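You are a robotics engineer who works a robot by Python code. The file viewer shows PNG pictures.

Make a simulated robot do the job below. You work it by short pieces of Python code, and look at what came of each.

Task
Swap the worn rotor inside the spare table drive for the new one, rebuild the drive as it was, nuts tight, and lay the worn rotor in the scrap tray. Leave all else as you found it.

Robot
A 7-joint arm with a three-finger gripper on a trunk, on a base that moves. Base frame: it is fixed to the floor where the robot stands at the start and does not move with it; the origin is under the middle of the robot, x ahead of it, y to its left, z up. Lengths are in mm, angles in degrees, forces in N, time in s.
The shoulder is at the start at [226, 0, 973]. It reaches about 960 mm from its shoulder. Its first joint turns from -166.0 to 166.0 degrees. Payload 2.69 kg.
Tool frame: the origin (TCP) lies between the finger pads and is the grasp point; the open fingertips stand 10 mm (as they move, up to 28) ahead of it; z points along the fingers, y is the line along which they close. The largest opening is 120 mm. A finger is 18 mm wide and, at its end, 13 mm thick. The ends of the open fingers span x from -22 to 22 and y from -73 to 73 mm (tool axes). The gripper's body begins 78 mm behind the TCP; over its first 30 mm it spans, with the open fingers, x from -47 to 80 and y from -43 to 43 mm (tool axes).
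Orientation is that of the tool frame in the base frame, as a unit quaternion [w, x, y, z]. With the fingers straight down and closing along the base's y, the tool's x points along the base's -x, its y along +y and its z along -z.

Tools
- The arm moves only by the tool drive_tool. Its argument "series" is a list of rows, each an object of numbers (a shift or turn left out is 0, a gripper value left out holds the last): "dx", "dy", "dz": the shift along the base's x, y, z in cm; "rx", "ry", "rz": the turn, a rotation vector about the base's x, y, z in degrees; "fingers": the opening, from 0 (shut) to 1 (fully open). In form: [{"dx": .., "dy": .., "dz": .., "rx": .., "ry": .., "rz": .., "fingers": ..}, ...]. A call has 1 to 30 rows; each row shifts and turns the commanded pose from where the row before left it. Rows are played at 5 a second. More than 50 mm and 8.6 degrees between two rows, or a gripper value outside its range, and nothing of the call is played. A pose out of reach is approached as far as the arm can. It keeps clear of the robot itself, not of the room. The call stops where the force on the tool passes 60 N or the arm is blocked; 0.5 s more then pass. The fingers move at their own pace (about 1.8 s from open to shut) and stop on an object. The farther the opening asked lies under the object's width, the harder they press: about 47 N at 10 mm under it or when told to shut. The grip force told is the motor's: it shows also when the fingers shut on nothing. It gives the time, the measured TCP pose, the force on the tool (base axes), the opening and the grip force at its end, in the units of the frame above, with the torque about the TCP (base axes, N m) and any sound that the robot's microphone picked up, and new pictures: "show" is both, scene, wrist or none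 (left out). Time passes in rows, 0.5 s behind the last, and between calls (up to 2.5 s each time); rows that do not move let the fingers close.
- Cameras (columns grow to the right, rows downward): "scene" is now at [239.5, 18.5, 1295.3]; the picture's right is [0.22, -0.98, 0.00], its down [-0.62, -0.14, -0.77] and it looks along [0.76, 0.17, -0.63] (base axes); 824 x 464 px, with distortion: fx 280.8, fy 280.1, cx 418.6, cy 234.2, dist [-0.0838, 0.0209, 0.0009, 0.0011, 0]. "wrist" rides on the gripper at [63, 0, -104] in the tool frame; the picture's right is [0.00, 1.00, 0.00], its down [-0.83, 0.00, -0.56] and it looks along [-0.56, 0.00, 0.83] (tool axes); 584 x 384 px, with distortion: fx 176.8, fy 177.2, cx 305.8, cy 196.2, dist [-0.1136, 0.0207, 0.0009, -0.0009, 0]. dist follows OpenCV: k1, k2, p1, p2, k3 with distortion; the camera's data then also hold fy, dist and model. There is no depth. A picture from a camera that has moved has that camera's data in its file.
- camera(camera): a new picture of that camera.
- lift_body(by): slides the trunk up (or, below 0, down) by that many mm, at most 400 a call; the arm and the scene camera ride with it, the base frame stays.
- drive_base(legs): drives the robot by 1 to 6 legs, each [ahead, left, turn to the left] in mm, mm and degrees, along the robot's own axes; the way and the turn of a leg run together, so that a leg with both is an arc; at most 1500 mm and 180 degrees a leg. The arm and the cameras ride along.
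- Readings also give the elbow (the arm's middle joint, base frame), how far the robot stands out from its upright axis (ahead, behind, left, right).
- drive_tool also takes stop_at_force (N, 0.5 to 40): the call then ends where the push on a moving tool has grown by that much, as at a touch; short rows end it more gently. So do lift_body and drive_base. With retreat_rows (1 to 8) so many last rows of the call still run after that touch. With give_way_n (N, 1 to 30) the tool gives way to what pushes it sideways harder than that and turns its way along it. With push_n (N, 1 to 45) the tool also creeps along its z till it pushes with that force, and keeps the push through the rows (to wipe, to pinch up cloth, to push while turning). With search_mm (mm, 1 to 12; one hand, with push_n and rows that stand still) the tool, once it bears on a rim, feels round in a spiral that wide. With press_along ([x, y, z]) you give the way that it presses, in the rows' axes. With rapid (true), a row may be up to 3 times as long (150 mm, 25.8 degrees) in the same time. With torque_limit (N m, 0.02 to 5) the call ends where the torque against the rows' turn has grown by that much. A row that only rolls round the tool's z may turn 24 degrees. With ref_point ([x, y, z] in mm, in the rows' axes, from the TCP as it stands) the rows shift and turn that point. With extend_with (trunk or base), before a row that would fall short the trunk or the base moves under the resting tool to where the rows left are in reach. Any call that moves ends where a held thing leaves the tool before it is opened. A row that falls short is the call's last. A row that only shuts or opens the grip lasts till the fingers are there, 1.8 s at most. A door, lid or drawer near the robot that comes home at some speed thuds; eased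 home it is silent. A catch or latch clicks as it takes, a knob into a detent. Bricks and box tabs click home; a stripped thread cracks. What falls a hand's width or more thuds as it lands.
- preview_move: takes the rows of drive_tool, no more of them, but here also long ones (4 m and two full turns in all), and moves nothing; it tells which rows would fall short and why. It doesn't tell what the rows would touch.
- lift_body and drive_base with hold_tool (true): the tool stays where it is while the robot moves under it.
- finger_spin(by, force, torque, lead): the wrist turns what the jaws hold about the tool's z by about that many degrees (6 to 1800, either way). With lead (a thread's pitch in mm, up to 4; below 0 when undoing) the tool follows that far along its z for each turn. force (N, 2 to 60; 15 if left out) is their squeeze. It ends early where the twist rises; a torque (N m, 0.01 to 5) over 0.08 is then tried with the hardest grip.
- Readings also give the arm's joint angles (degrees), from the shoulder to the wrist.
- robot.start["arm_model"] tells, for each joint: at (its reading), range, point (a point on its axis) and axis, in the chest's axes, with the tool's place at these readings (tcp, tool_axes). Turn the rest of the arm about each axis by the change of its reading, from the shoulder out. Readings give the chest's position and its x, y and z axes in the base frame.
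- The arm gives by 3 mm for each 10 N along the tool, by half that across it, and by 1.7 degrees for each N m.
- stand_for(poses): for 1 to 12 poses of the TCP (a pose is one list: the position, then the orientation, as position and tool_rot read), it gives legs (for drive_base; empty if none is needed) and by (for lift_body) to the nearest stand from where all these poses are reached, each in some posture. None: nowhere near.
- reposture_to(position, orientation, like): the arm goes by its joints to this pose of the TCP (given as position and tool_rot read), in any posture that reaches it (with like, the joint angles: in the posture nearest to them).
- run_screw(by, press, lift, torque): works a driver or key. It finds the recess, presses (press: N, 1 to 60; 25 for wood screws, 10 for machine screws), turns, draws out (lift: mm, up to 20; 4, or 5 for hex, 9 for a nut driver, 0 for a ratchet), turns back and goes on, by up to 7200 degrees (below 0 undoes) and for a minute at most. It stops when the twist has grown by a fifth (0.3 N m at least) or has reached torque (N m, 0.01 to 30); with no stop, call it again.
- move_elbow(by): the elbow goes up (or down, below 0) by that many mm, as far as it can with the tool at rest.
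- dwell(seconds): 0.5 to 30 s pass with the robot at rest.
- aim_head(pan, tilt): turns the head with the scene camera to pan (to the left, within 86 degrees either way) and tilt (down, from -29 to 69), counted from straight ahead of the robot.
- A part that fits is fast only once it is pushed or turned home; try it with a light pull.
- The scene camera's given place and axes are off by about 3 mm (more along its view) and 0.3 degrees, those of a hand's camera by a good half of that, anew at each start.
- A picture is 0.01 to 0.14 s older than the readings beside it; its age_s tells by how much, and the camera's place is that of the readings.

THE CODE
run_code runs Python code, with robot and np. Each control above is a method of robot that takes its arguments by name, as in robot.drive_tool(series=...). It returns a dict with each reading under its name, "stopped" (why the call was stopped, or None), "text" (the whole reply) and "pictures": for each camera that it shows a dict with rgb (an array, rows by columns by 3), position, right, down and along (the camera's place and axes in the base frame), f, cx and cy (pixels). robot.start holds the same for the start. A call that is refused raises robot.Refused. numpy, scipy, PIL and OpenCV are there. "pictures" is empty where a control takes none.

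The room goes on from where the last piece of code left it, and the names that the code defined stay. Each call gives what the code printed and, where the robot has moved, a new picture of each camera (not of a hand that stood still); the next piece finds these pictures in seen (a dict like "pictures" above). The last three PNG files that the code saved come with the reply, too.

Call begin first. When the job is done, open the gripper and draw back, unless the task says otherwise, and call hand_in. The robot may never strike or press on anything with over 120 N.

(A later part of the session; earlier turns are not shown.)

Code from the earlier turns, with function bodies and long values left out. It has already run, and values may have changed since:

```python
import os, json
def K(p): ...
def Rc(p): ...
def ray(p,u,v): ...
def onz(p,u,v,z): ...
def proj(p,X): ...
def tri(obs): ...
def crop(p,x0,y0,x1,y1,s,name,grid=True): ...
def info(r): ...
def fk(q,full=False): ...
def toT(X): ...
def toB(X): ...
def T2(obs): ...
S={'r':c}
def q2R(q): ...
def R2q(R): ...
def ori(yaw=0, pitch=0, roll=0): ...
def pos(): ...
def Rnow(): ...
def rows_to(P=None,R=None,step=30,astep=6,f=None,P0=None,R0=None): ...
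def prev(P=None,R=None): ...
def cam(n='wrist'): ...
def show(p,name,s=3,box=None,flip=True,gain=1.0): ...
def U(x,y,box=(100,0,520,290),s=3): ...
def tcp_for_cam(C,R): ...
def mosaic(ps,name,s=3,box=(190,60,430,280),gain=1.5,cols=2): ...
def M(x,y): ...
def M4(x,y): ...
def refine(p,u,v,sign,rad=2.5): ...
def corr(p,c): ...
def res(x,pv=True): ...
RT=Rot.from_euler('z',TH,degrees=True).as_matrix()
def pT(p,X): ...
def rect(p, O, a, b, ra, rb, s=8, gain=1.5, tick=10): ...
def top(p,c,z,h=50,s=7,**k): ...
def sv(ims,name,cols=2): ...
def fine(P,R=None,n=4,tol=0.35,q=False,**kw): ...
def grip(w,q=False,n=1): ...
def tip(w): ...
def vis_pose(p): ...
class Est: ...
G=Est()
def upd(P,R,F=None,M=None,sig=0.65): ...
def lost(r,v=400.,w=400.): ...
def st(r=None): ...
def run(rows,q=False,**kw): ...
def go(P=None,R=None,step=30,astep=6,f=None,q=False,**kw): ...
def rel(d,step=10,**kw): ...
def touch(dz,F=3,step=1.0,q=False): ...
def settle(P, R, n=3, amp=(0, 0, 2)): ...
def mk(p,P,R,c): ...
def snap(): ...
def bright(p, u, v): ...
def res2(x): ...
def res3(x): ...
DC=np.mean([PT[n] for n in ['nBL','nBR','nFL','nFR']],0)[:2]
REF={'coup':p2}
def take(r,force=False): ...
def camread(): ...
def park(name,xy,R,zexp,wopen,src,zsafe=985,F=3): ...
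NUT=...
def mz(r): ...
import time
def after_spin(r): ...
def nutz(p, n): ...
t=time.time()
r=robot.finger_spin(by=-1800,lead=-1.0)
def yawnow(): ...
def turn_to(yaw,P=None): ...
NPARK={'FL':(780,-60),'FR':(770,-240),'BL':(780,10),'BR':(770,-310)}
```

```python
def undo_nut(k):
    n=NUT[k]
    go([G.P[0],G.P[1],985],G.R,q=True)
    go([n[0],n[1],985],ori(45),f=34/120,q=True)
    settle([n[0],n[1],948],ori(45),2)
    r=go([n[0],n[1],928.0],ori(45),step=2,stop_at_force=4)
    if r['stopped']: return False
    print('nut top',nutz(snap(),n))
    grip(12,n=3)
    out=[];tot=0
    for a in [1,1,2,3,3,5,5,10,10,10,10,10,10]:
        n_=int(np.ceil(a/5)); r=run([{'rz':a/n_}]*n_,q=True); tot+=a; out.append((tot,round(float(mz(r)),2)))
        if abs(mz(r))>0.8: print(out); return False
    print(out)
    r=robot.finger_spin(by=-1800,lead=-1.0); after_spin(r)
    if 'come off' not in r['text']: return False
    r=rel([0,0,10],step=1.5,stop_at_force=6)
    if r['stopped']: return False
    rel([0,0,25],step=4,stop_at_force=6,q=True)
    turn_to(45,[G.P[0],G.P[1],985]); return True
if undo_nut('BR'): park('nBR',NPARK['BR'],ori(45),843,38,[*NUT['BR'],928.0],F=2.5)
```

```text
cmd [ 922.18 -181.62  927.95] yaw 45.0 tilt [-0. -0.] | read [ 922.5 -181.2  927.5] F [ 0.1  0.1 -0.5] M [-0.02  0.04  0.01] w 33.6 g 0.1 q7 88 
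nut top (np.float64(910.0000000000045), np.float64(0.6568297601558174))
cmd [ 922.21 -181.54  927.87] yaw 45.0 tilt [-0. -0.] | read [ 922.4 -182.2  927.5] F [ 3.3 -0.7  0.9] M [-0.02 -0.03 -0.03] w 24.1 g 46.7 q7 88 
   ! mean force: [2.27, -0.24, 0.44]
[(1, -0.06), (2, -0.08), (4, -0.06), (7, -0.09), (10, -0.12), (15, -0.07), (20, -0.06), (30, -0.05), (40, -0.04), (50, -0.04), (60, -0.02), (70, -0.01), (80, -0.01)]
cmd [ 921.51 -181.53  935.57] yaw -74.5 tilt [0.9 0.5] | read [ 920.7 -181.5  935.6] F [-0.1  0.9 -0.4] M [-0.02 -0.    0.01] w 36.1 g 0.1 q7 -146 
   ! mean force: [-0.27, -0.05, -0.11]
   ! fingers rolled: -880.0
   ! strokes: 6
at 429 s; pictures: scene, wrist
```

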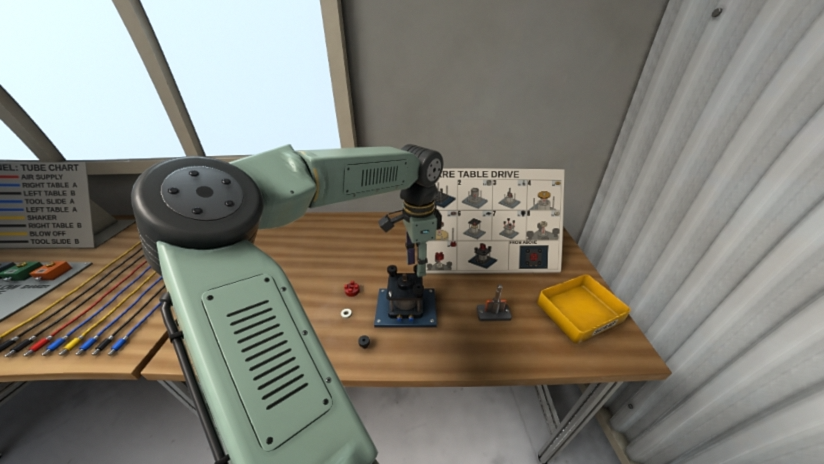

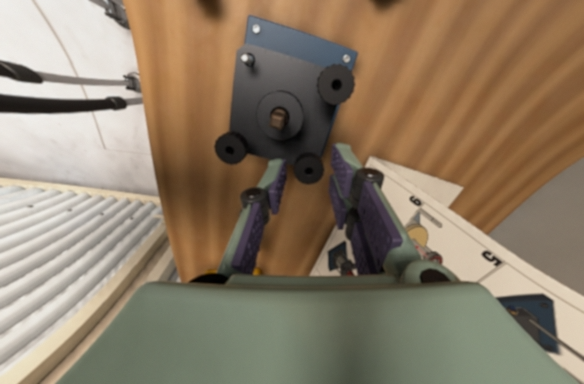

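```python
def regrip_and_spin(k,by=-1800):
    n=NUT[k]
    go([G.P[0],G.P[1],950],G.R,step=4,q=True)
    turn_to(45,[n[0],n[1],950]); settle([n[0],n[1],946],ori(45),3)
    grip(34,q=True); go([n[0],n[1],936],ori(45),step=2,stop_at_force=4,q=True)
    z,e=nutz(snap(),n); print('nut top',z,e)
    z=float(np.clip(z,909,914))
    r=go([n[0],n[1],z+18.5],ori(45),step=2,stop_at_force=4)
    grip(12,n=3)
    r=robot.finger_spin(by=by,lead=-1.0); after_spin(r)
    return 'come off' in r['text']
def lift_nut():
    r=rel([0,0,10],step=1.5,stop_at_force=6)
    if r['stopped']: return False
    rel([0,0,25],step=4,stop_at_force=6,q=True)
    turn_to(45,[G.P[0],G.P[1],985]); return True
ok=regrip_and_spin('BR')
mosaic([snap()],'a.png',s=4,box=(220,90,400,280),cols=1)
```

```text
nut top 912.4000000000051 0.6230066137418979
cmd [ 922.05 -181.71  931.01] yaw 45.0 tilt [-0. -0.] | read [ 920.8 -182.2  932.5] F [ 0.2 -0.4  0.3] M [ 0.01 -0.01 -0.02] w 34.2 g 0.1 q7 87 
cmd [ 922.05 -181.71  931.01] yaw 45.0 tilt [-0. -0.] | read [ 921.1 -182.5  932.3] F [ 1.2 -1.3 -0.4] M [0.   0.   0.02] w 24.4 g 46.6 q7 87 
   ! mean force: [1.17, -0.35, 0.1]
cmd [ 921.6  -181.92  943.65] yaw -74.6 tilt [0.  0.2] | read [ 921.  -182.2  943.7] F [-0.5 -0.4 -0.3] M [ 0.02 -0.01  0.03] w 24.4 g 46.6 q7 -147 STOP
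   ! fingers rolled: -600.0
   ! strokes: 4
   ! stopped: it has come off its thread and is still held
at 481 s; pictures: scene, wrist, a.png
```

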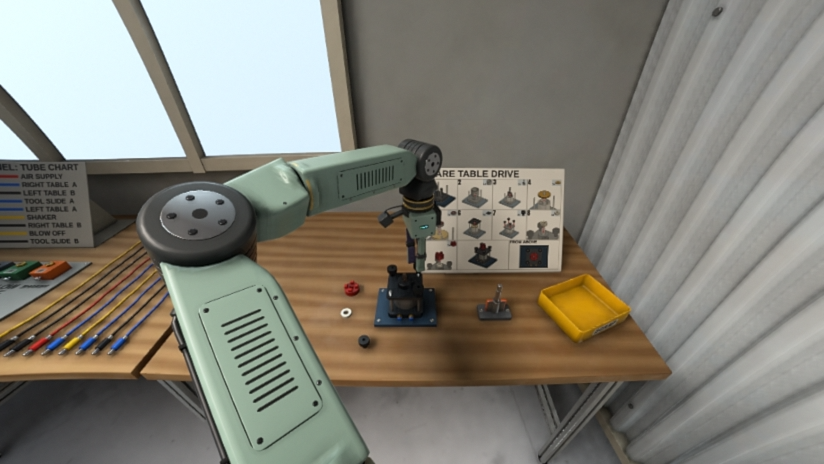

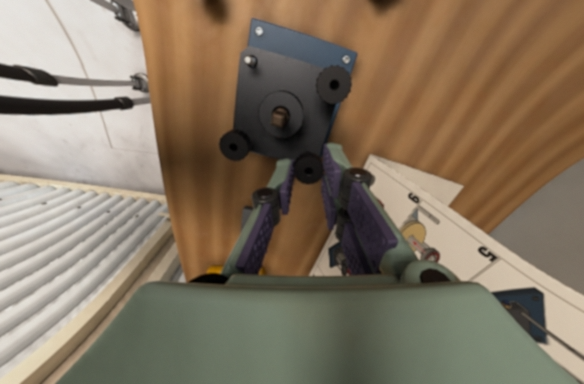

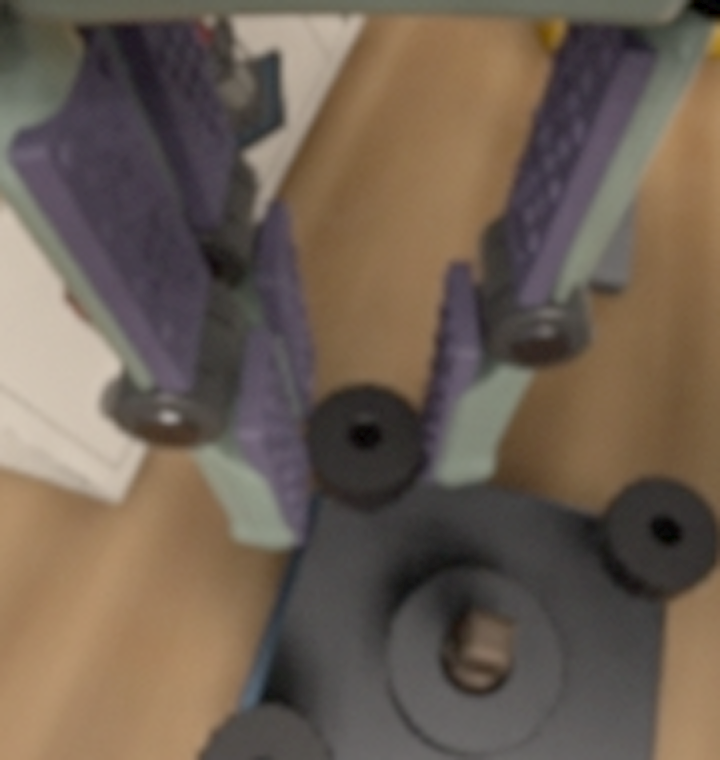

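```python
def held_top(p=None):
    p=p or snap(); z,e=nutz(p,p['P'][:2]); return p['P'][2]-z
def park_nut(k):
    d=held_top(); print('top below TCP',d)
    if lift_nut(): park('n'+k,NPARK[k],ori(45),800+25.5+d-1,38,[*NUT[k],928.0],F=2.5)
park_nut('BR')
```

```text
top below TCP 26.12523082957273
cmd [ 921.82 -181.73  954.09] yaw -74.6 tilt [0.  0.2] | read [ 922.4 -182.1  954.2] F [-0.9 -0.2 -0.2] M [-0.02 -0.05  0.01] w 24.4 g 46.9 q7 -149 
cmd [ 770.02 -310.15  850.6 ] yaw 45.0 tilt [-0.  0.] | read [ 770.1 -311.1  850.6] F [-0.4 -0.2  0.2] M [0.02 0.02 0.01] w 24.4 g 46.8 q7 54 STOP
   ! stopped in row 15: the force on the tool changed by as much as was asked
cmd [ 770.09 -310.2   850.22] yaw 45.0 tilt [-0.  0.] | read [ 770.5 -310.   850.1] F [ 0.8 -0.1 -0.8] M [-0.01 -0.02  0.  ] w 37.8 g 0.1 q7 54 
   ! mean force: [0.04, 0.0, 0.16]
at 504 s; pictures: scene, wrist, a.png
```

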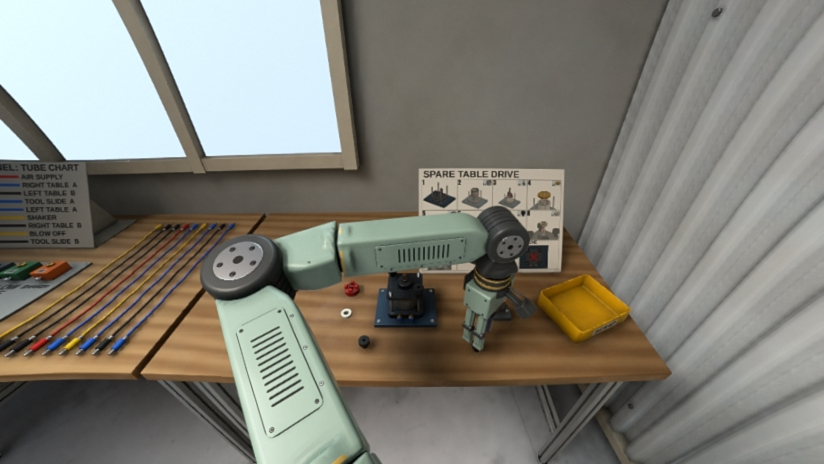

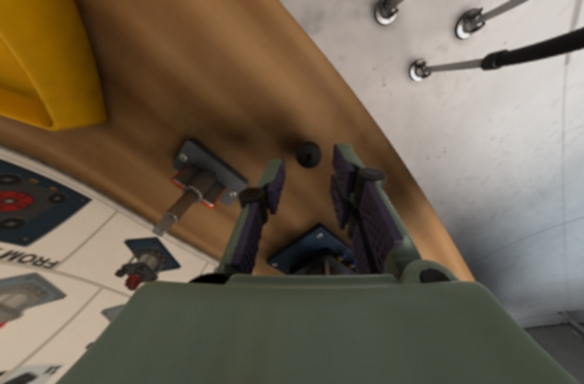

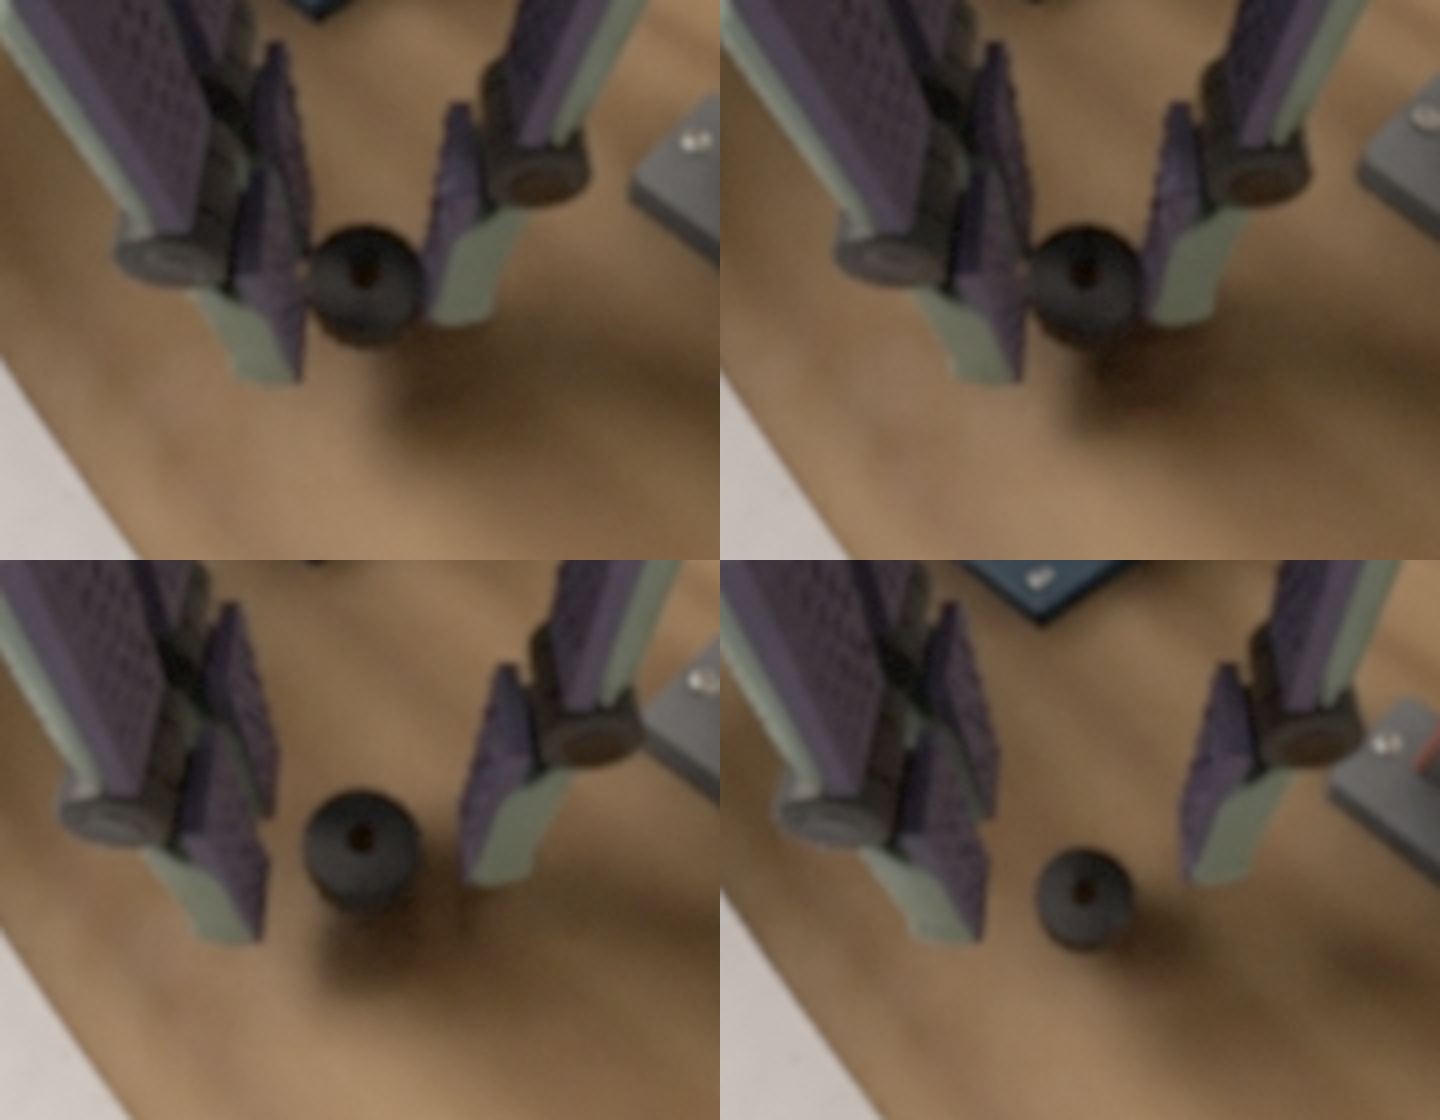

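```python
def q7(): return S['r']['joint angles'][6]
def roll(a,dz=0,per=16,q=True,**kw):
    # a > 0: anticlockwise from above; about the tool's own axis
    n=int(np.ceil(abs(a)/per)); ax=-G.R[:,2]*a/n
    row=dict(rx=float(ax[0]),ry=float(ax[1]),rz=float(ax[2]))
    if dz: 
        row=dict(row,dz=dz/n/10)
        if abs(a/n)>8.5:
            n=int(np.ceil(abs(a)/8.4)); ax=-G.R[:,2]*a/n; row=dict(rx=float(ax[0]),ry=float(ax[1]),rz=float(ax[2]),dz=dz/n/10)
    return run([dict(row) for _ in range(n)],q=q,**kw)
def undo2(k):
    n=NUT[k]
    go([G.P[0],G.P[1],985],G.R,q=True)
    go([n[0],n[1],985],ori(45),f=32/120,q=True)
    turn_to(yawnow()+q7()-155)
    y0=yawnow()
    settle([n[0],n[1],948],ori(y0),3)
    r=go([n[0],n[1],927.5],ori(y0),step=2,stop_at_force=4)
    if r['stopped']: return False
    print('nut top',nutz(snap(),n))
    grip(12,n=3); tot=0; out=[]
    for a in [1,2,3,4,5,5,10,10,10,10,10,10]:
        r=roll(a,per=5); tot+=a; out.append((tot,round(float(mz(r)),2)))
    print(out)
    roll(180,0.5); tot+=180
    for i in range(4):
        grip(32,q=True); turn_to(y0,[n[0],n[1],927.5+tot/360]); go([n[0],n[1],927.5+tot/360],ori(y0),q=True)
        print(tot,'nut top',nutz(snap(),n))
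        grip(16,q=True)
        a=255 if i<3 else 255
        roll(a,a/360,q=False); tot+=a
    grip(32,q=True); turn_to(y0,[n[0],n[1],927.5+tot/360]); go([n[0],n[1],927.5+tot/360],ori(y0),q=True)
    print(tot,'nut top',nutz(snap(),n))
    grip(14,q=True); roll(310,310/360,q=False); tot+=310
    r=rel([0,0,3],step=0.5,stop_at_force=4)
    return not r['stopped']
ok=undo2('FR'); print(ok)
```

```text
cmd [ 858.29 -181.5   927.39] yaw -28.4 tilt [-0. -0.] | read [ 858.8 -182.1  926.1] F [ 0.4  0.  -0.3] M [ 0.01 -0.    0.02] w 31.8 g 0.0 q7 153 
nut top (np.float64(908.5000000000042), np.float64(0.13142240363788957))
cmd [ 858.28 -181.51  927.43] yaw -28.4 tilt [-0. -0.] | read [ 858.5 -182.5  926.1] F [-1.6 -1.7  1.1] M [ 0.11 -0.04 -0.05] w 24.0 g 47.5 q7 154 
   ! mean force: [-0.72, -1.36, 0.17]
[(1, -0.15), (3, -0.15), (6, -0.14), (10, -0.13), (15, -0.13), (20, -0.1), (30, -0.11), (40, -0.08), (50, -0.1), (60, -0.14), (70, -0.08), (80, -0.06)]
260 nut top (np.float64(909.4000000000044), np.float64(0.025283224787578634))
cmd [ 858.01 -181.8   928.34] yaw -133.2 tilt [-0.1 -0.1] | read [ 857.1 -182.7  928. ] F [-2.7 -0.2  2.8] M [-0.05 -0.01 -0.03] w 24.3 g 26.3 q7 -99 
515 nut top (np.float64(910.1000000000046), np.float64(0.2727700338323157))
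cmd [ 858.46 -181.29  929.  ] yaw -133.2 tilt [0.  0.1] | read [ 858.2 -180.8  928.2] F [-2.5  0.4  0. ] M [-0.02 -0.06 -0.04] w 23.8 g 27.0 q7 -99 
770 nut top (np.float64(910.8000000000047), np.float64(0.3033345250367267))
cmd [ 858.26 -181.59  930.29] yaw -133.3 tilt [-0.1 -0.1] | read [ 857.8 -181.8  931.2] F [-4.6  1.1  2.9] M [ 0.04  0.01 -0.06] w 24.0 g 27.8 q7 -99 
1025 nut top (np.float64(913.0000000000052), np.float64(0.11133439678093265))
cmd [ 857.96 -181.23  930.26] yaw -133.2 tilt [ 0. -0.] | read [ 857.4 -181.2  929.3] F [-1.6 -0.3  0. ] M [-0.07  0.01  0.  ] w 24.4 g 27.2 q7 -100 
1280 nut top (np.float64(913.0000000000052), np.float64(0.14088997227066105))
cmd [ 858.15 -181.38  930.94] yaw -78.4 tilt [0.1 0. ] | read [ 857.9 -181.6  929.6] F [-3.5  0.6  0.2] M [ 0.02  0.14 -0.03] w 23.9 g 40.8 q7 -154 
cmd [ 858.12 -181.4   933.95] yaw -78.5 tilt [0.1 0.1] | read [ 858.  -181.5  934. ] F [-0.  1.  0.] M [ 0.01 -0.01  0.02] w 23.9 g 40.5 q7 -154 
True
at 619 s; pictures: scene, wrist
```

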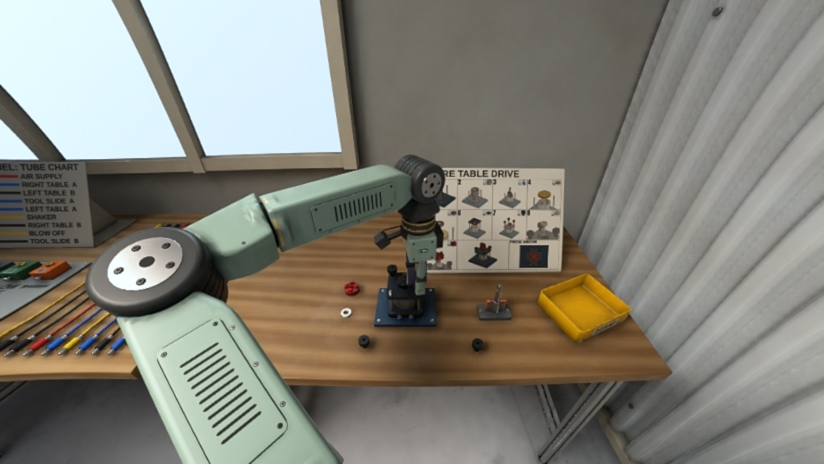

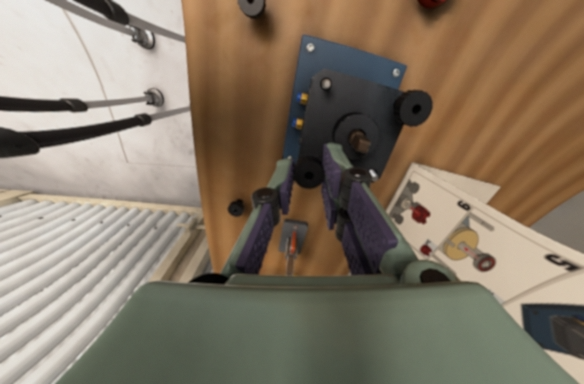

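```python
park_nut('FR')
os.rename('a.png','b.png')
ok=undo2('BL'); print(ok)
```

```text
top below TCP 17.449160321973977
cmd [ 858.25 -181.43  943.81] yaw -78.5 tilt [0.1 0.1] | read [ 858.7 -182.2  943. ] F [ 0.1  0.3 -0.6] M [-0.01  0.01  0.01] w 23.9 g 40.2 q7 -153 
cmd [ 769.84 -239.82  842.3 ] yaw 45.0 tilt [-0.  0.] | read [ 768.8 -238.7  842.3] F [-0.2  0.1 -0.1] M [ 0.01 -0.05  0.02] w 23.9 g 41.0 q7 63 STOP
   ! stopped in row 13: the force on the tool changed by as much as was asked
cmd [ 769.84 -239.85  842.13] yaw 45.0 tilt [-0.  0.] | read [ 770.9 -241.1  842.8] F [-0.9  0.2  0.4] M [ 0.02 -0.02 -0.01] w 38.1 g 0.1 q7 63 
   ! mean force: [0.14, -0.18, 0.13]
cmd [ 922.43 -117.74  927.45] yaw -13.9 tilt [-0. -0.] | read [ 923.2 -117.4  926.9] F [ 0.   0.  -0.1] M [ 0.02 -0.01  0.  ] w 31.7 g 0.0 q7 153 
nut top (np.float64(910.7000000000047), np.float64(0.26292139602109615))
cmd [ 922.42 -117.71  927.42] yaw -13.9 tilt [-0. -0.] | read [ 922.2 -117.1  927.9] F [-0.5 -1.7  0.1] M [-0.04  0.01  0.04] w 24.4 g 47.3 q7 153 
   ! mean force: [-0.02, -1.78, -0.1]
[(1, 0.01), (3, -0.05), (6, -0.03), (10, -0.03), (15, -0.02), (20, -0.03), (30, 0.0), (40, -0.04), (50, -0.07), (60, -0.03), (70, -0.03), (80, -0.02)]
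260 nut top (np.float64(910.9000000000048), np.float64(1.1106010473100065))
cmd [ 922.52 -117.77  927.94] yaw -118.7 tilt [-0.1 -0. ] | read [ 922.6 -118.2  927.2] F [0.1 0.7 3.5] M [-0.04 -0.   -0.01] w 24.1 g 26.5 q7 -99 
515 nut top (np.float64(910.1000000000046), np.float64(0.8852821132976821))
cmd [ 922.   -117.92  929.67] yaw -118.8 tilt [ 0.1 -0. ] | read [ 921.4 -117.8  930.2] F [0.4 2.9 3. ] M [-0.01 -0.01 -0.05] w 24.2 g 26.8 q7 -100 
770 nut top (np.float64(910.4000000000046), np.float64(0.38872268386975056))
cmd [ 921.96 -117.86  930.22] yaw -118.8 tilt [-0.  0.] | read [ 921.3 -118.7  929.9] F [-3.2  0.6  0.2] M [ 0.08  0.07 -0.01] w 24.3 g 26.7 q7 -99 
1025 nut top (np.float64(912.100000000005), np.float64(0.35053037157827893))
cmd [ 922.33 -117.42  931.2 ] yaw -118.7 tilt [ 0.  -0.1] | read [ 922.2 -116.7  931.9] F [-2.4 -0.9  2.7] M [-0.07  0.01 -0.04] w 23.8 g 27.1 q7 -99 
1280 nut top (np.float64(913.3000000000053), np.float64(0.23052410581942376))
cmd [ 922.55 -118.09  931.53] yaw -63.8 tilt [ 0.1 -0. ] | read [ 923.1 -118.4  931. ] F [-0.5 -1.  -0.4] M [-0.   -0.03 -0.01] w 24.4 g 42.8 q7 -154 
cmd [ 922.36 -118.11  934.29] yaw -63.8 tilt [ 0.1 -0. ] | read [ 921.5 -118.2  933.2] F [-0.3  0.  -0.2] M [ 0.02  0.02 -0.02] w 24.4 g 43.0 q7 -154 
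True
at 756 s; pictures: scene, wrist, b.png
```

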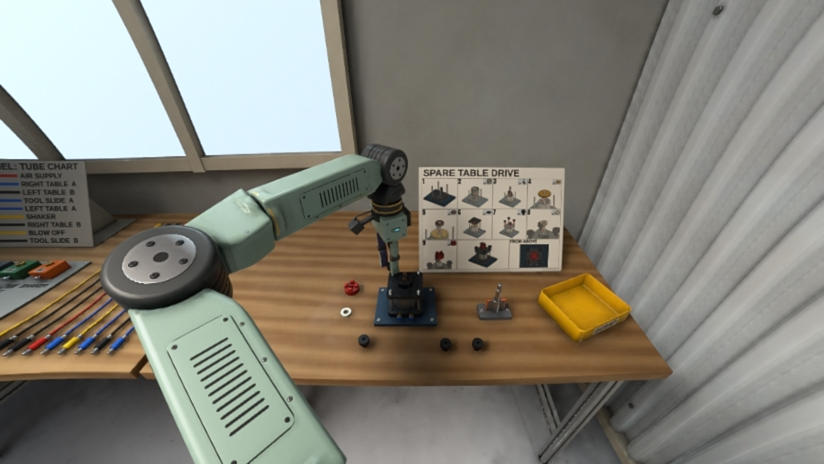

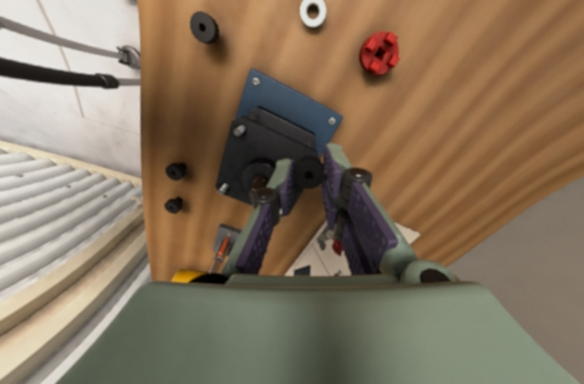

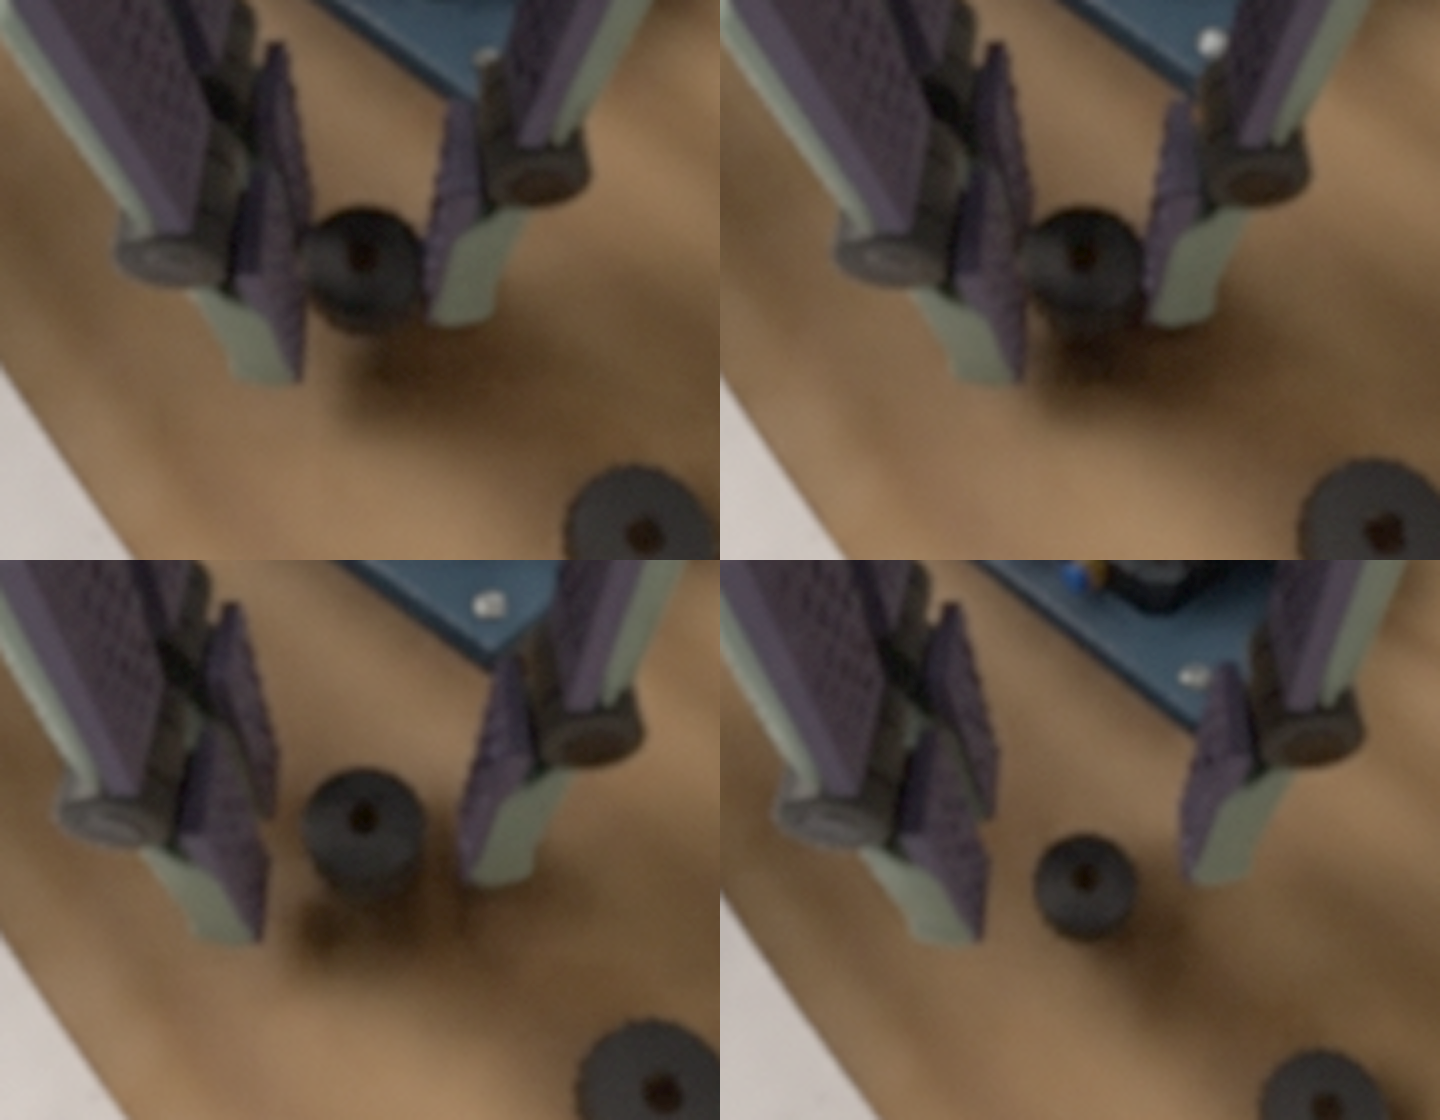

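```python
park_nut('BL')
go([G.P[0],G.P[1],985],G.R,q=True)
go([DC[0],DC[1],975],ori(45),f=1,q=True)
CV=[]
for yaw in (0,90,180,270):
    turn_to(yaw,[DC[0],DC[1],955]); go([DC[0],DC[1],955],ori(yaw),q=True); CV.append(snap())
turn_to(0,[DC[0],DC[1],965])
go([DC[0]-70,DC[1],940],ori(0,28),step=15); CV.append(snap())
sv([top(p,DC,883.5,55,6.4,gain=2) for p in CV[:4]],'b.png')
sv([rect(CV[4],[DC[0]-d,DC[1],0],[0,-1,0],[0,0,1],(-50,50),(830,930),7,gain=2) for d in (32,40)],'c.png')
```

```text
top below TCP 18.2866064412666
cmd [ 922.3  -118.08  944.18] yaw -63.9 tilt [ 0.1 -0. ] | read [ 922.2 -118.8  943.5] F [-0.3  0.   0. ] M [-0.01 -0.01  0.01] w 24.4 g 42.8 q7 -154 
cmd [779.94   9.98 840.3 ] yaw 45.0 tilt [-0.  0.] | read [779.6   9.9 840.3] F [-0.4 -0.   0.2] M [-0.03  0.   -0.01] w 24.4 g 42.6 q7 102 STOP
   ! stopped in row 14: the force on the tool changed by as much as was asked
cmd [779.86   9.96 840.77] yaw 45.0 tilt [-0.  0.] | read [779.6   9.9 840.2] F [-0.3  0.3 -0.2] M [-0.01 -0.04 -0.01] w 38.0 g 0.2 q7 103 
   ! mean force: [-0.08, 0.01, 0.03]
cmd [ 819.91 -149.89  939.89] yaw 0.0 tilt [27.  -0.1] | read [ 818.5 -150.8  939.5] F [0.7 0.7 0.8] M [ 0.02 -0.01 -0.02] w 119.9 g 0.0 q7 116
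at 804 s; pictures: scene, wrist, a.png, b.png, c.png
```

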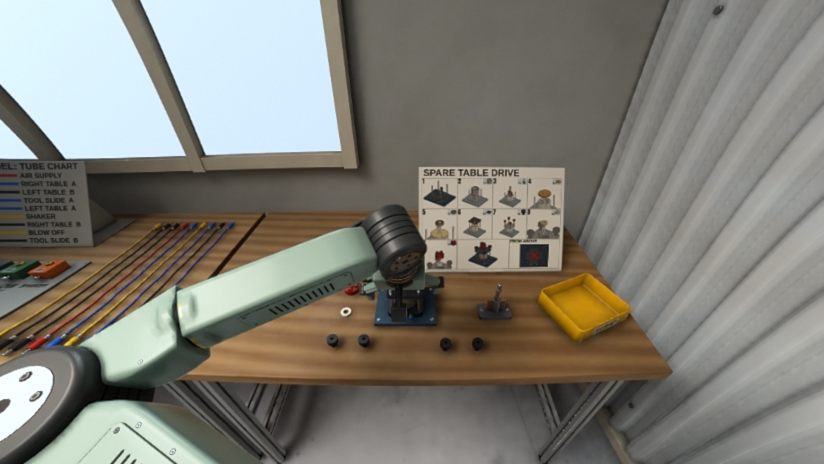

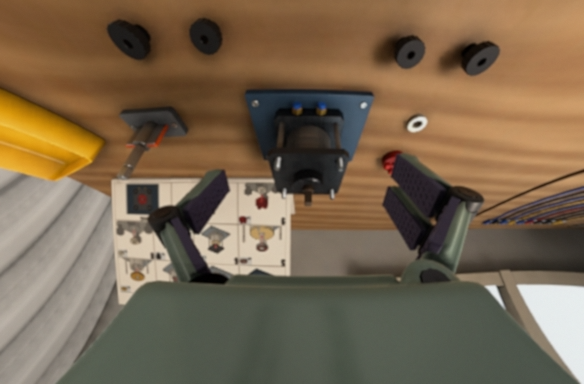

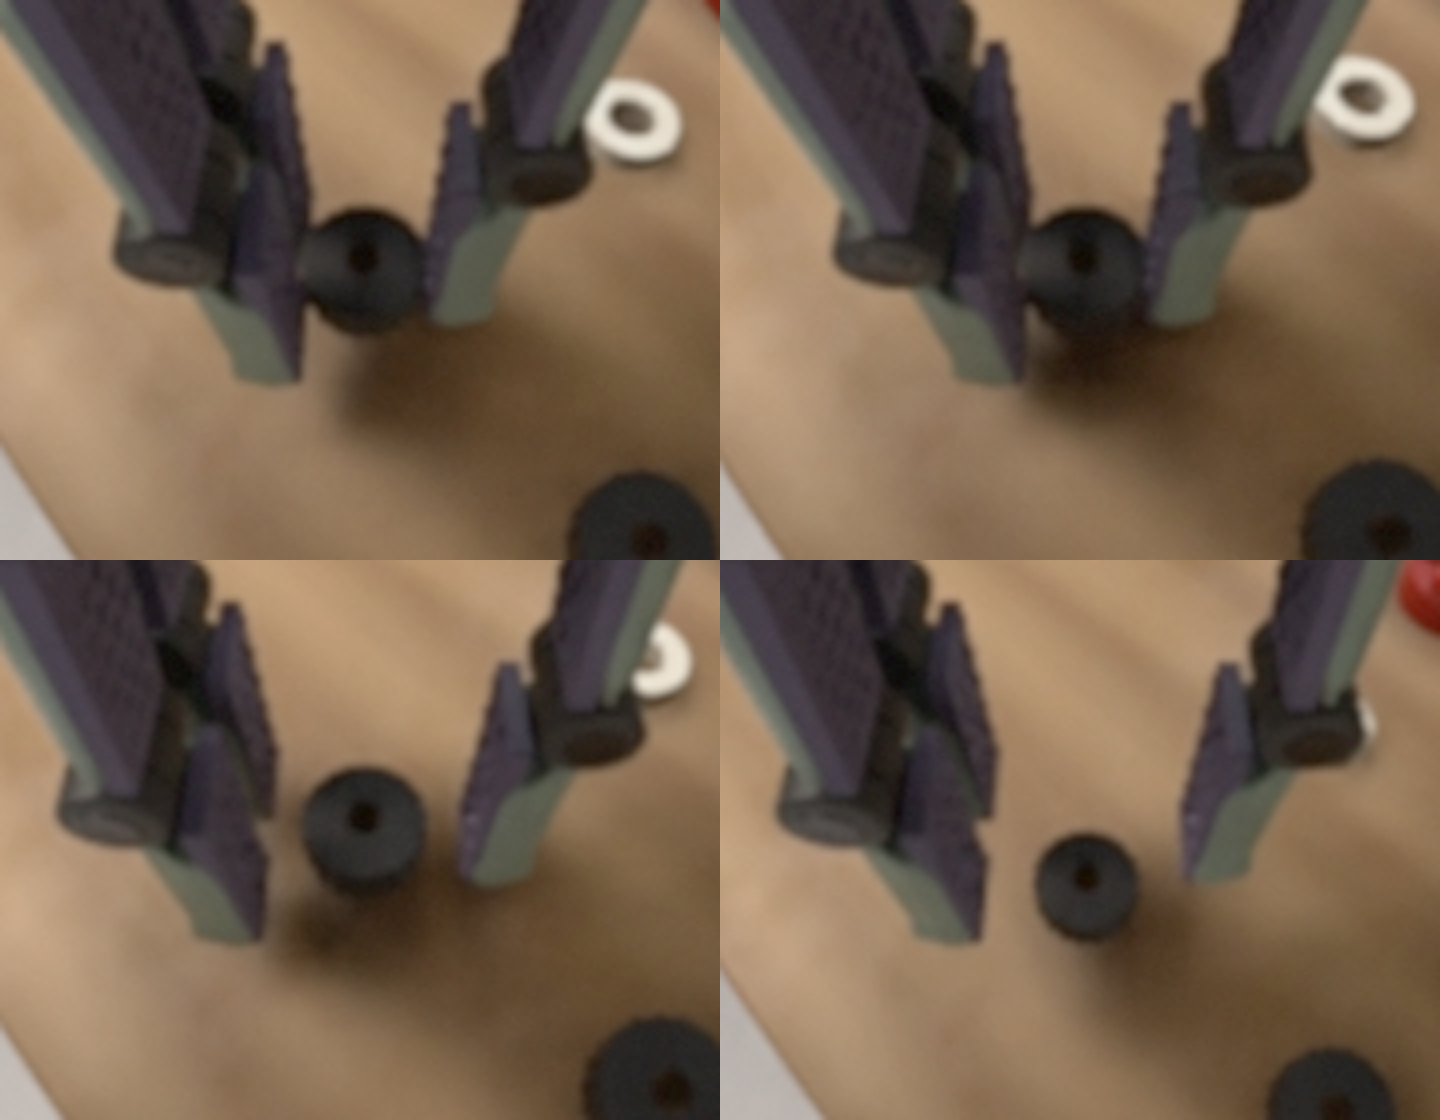

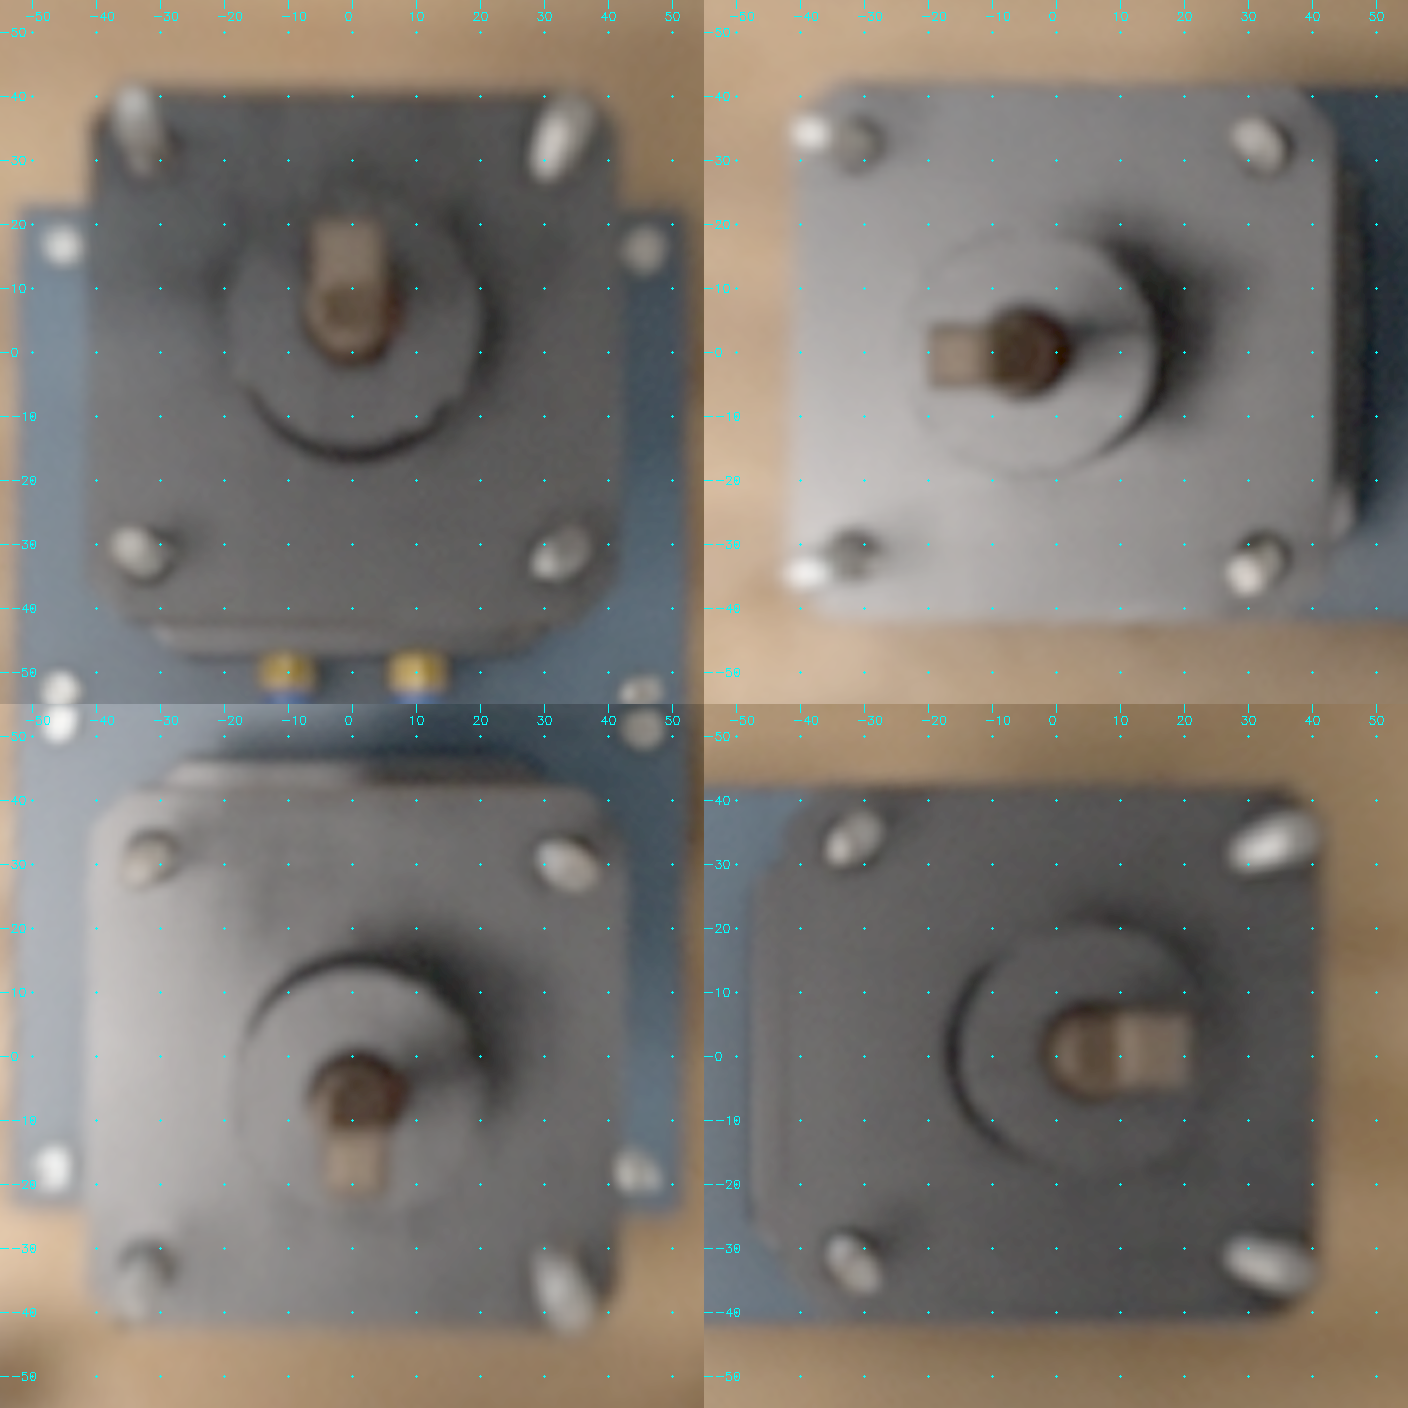

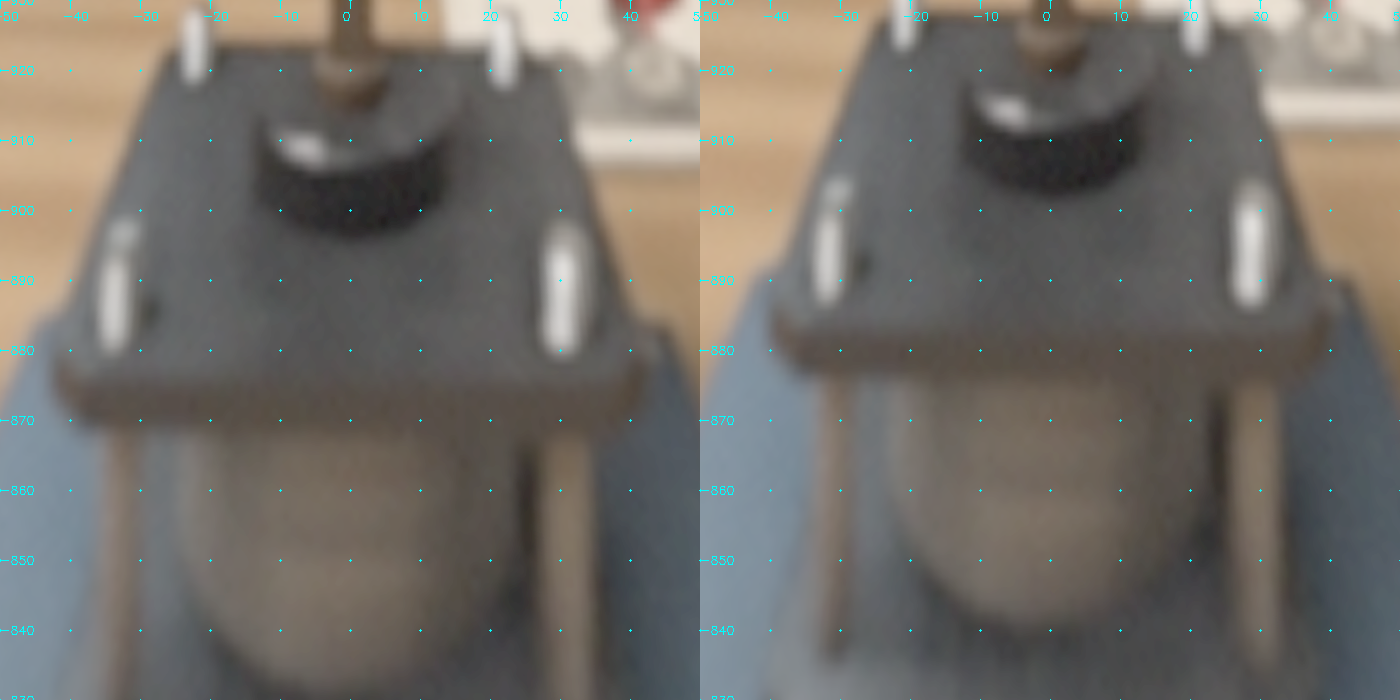

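```python
def tip(w): return 28-(66-np.sqrt(66**2-(w/2-15)**2))
go([DC[0]-30,DC[1],965],ori(0,10),q=True)
go([DC[0],DC[1],960],ori(-0.2),f=98/120,q=True)
settle([DC[0],DC[1],935],ori(-0.2),4)
go([DC[0],DC[1],878+tip(84)],ori(-0.2),step=2,stop_at_force=4)
p1=snap()
grip(76,n=3); p2=snap(); REF['cover']=p2; src=G.P.copy()
for i in range(3): rel([0,0,2],step=1,stop_at_force=10)
p3=snap()
mosaic([p1,p2,p3],'a.png',s=3,box=(190,80,430,280))
```

```text
cmd [ 890.35 -149.64  900.18] yaw -0.2 tilt [-0. -0.] | read [ 890.9 -150.   899.5] F [0.5 0.4 0.2] M [-0.01  0.03 -0.02] w 97.9 g 0.0 q7 132 
cmd [ 890.38 -149.59  900.22] yaw -0.2 tilt [-0. -0.] | read [ 890.9 -150.1  899.6] F [ 0.3 -0.1  0.5] M [0.01 0.04 0.03] w 83.8 g 36.2 q7 132 
   ! mean force: [0.06, -0.02, -0.09]
cmd [ 890.39 -149.62  902.18] yaw -0.2 tilt [-0. -0.] | read [ 890.5 -150.2  901.6] F [ 0.2 -0.1 -1.1] M [-0.01 -0.01  0.  ] w 83.8 g 36.7 q7 132 
cmd [ 890.36 -149.65  904.22] yaw -0.2 tilt [-0. -0.] | read [ 889.9 -150.1  904.7] F [-0.4 -0.3 -1.7] M [ 0.04 -0.01  0.  ] w 83.8 g 37.0 q7 132 
cmd [ 890.42 -149.67  906.25] yaw -0.2 tilt [-0. -0.] | read [ 891.3 -149.9  906.1] F [-0.9  0.7 -2.4] M [-0.02  0.01  0.01] w 83.8 g 36.7 q7 132
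at 819 s; pictures: scene, wrist, a.png
```

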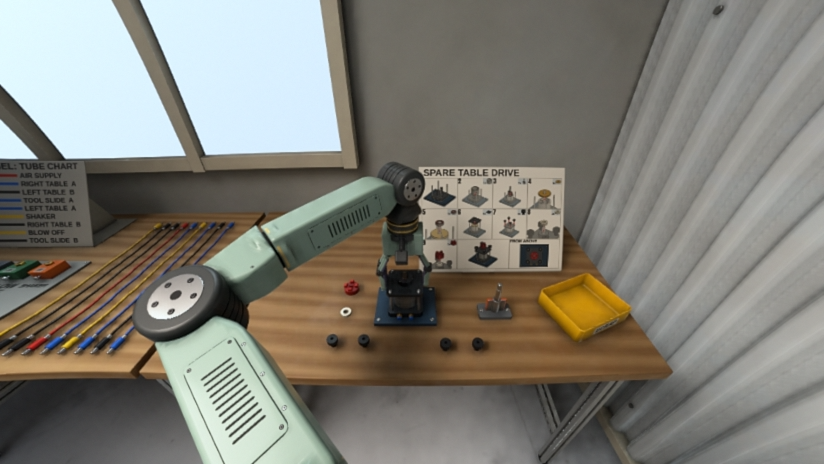

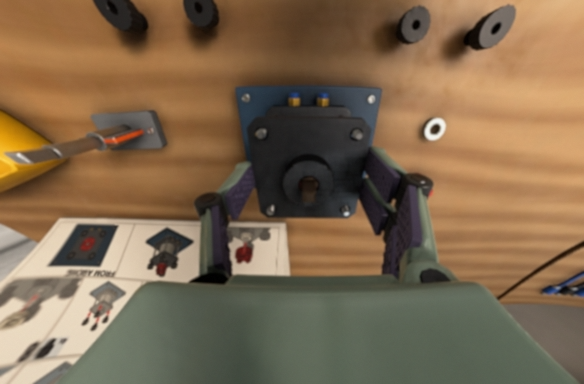

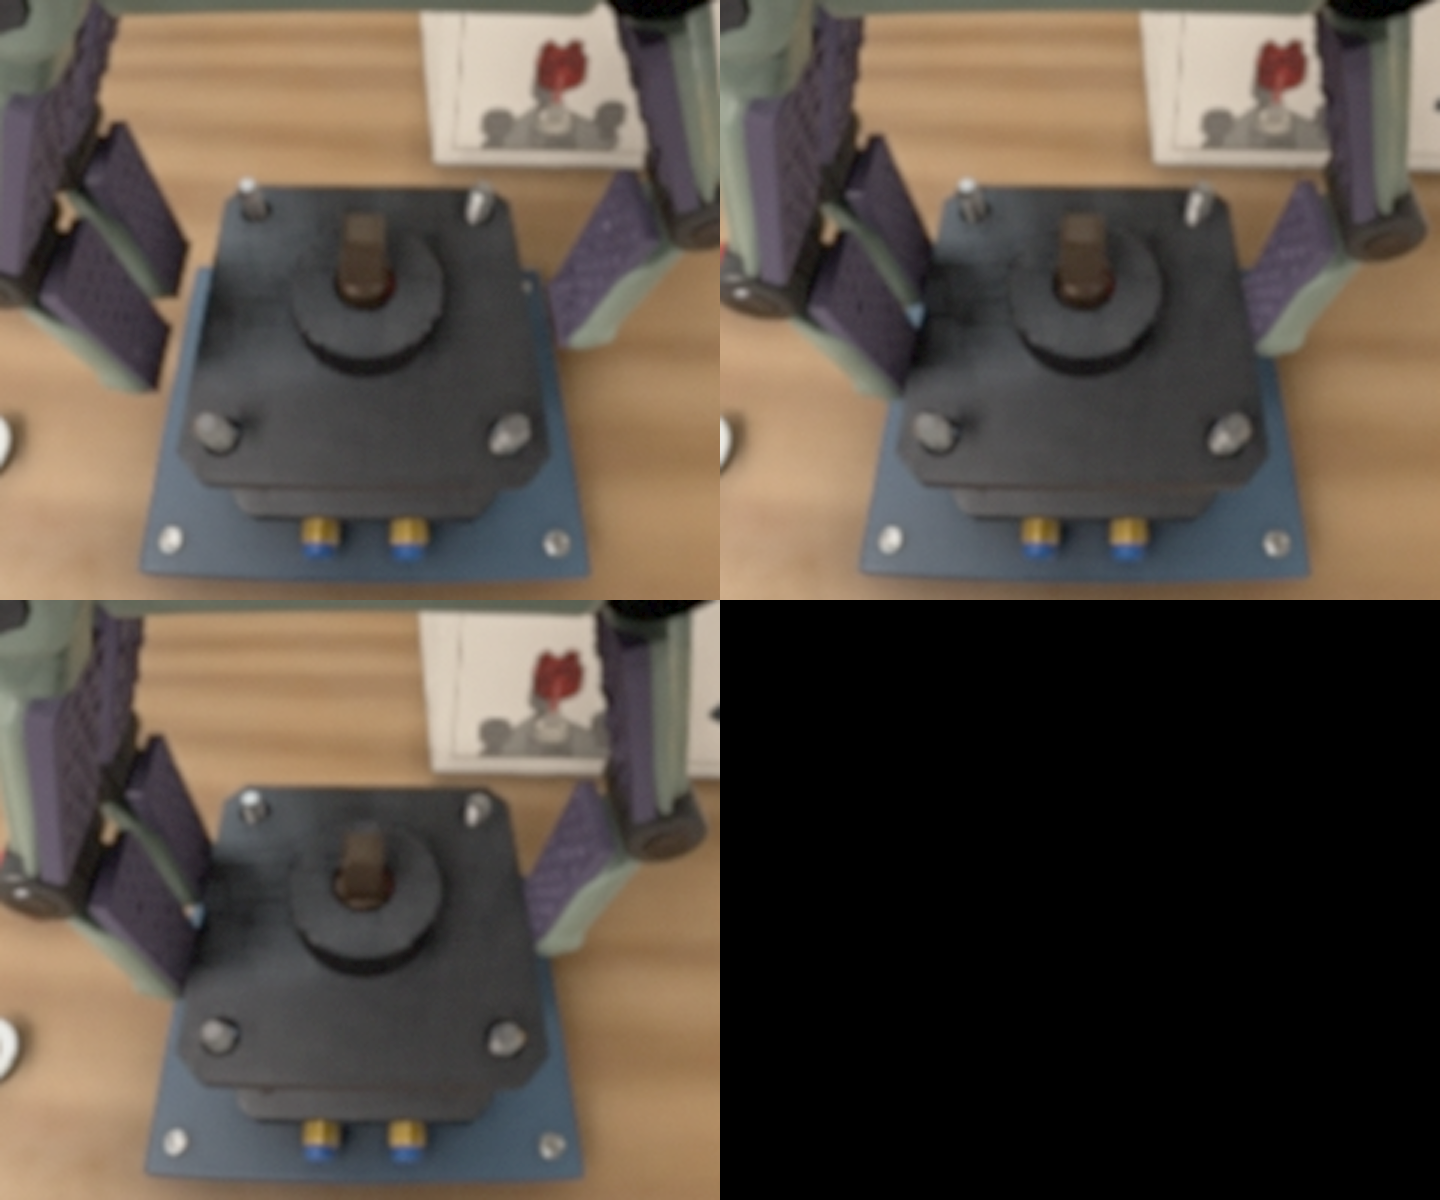

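```python
rel([0,0,16],step=1.5,stop_at_force=8)
rel([0,0,34],step=2,stop_at_force=8)
r=robot.dwell(seconds=2); print(r['mean force'])
ps=cam('scene'); crop(ps,365,215,445,335,8,'a.png',grid=False)
```

```text
cmd [ 890.56 -149.6   922.39] yaw -0.1 tilt [-0. -0.] | read [ 892.  -149.3  923.3] F [ 0.1 -0.1 -1.6] M [-0.05 -0.   -0.01] w 83.8 g 37.3 q7 132 
cmd [ 890.56 -149.57  956.42] yaw -0.1 tilt [-0. -0.] | read [ 890.9 -149.3  956.3] F [ 1.4 -0.6 -2. ] M [ 0.04 -0.01  0.  ] w 83.8 g 36.6 q7 133 
[0.13, -0.11, -1.67]
at 828 s; pictures: scene, wrist, a.png
```

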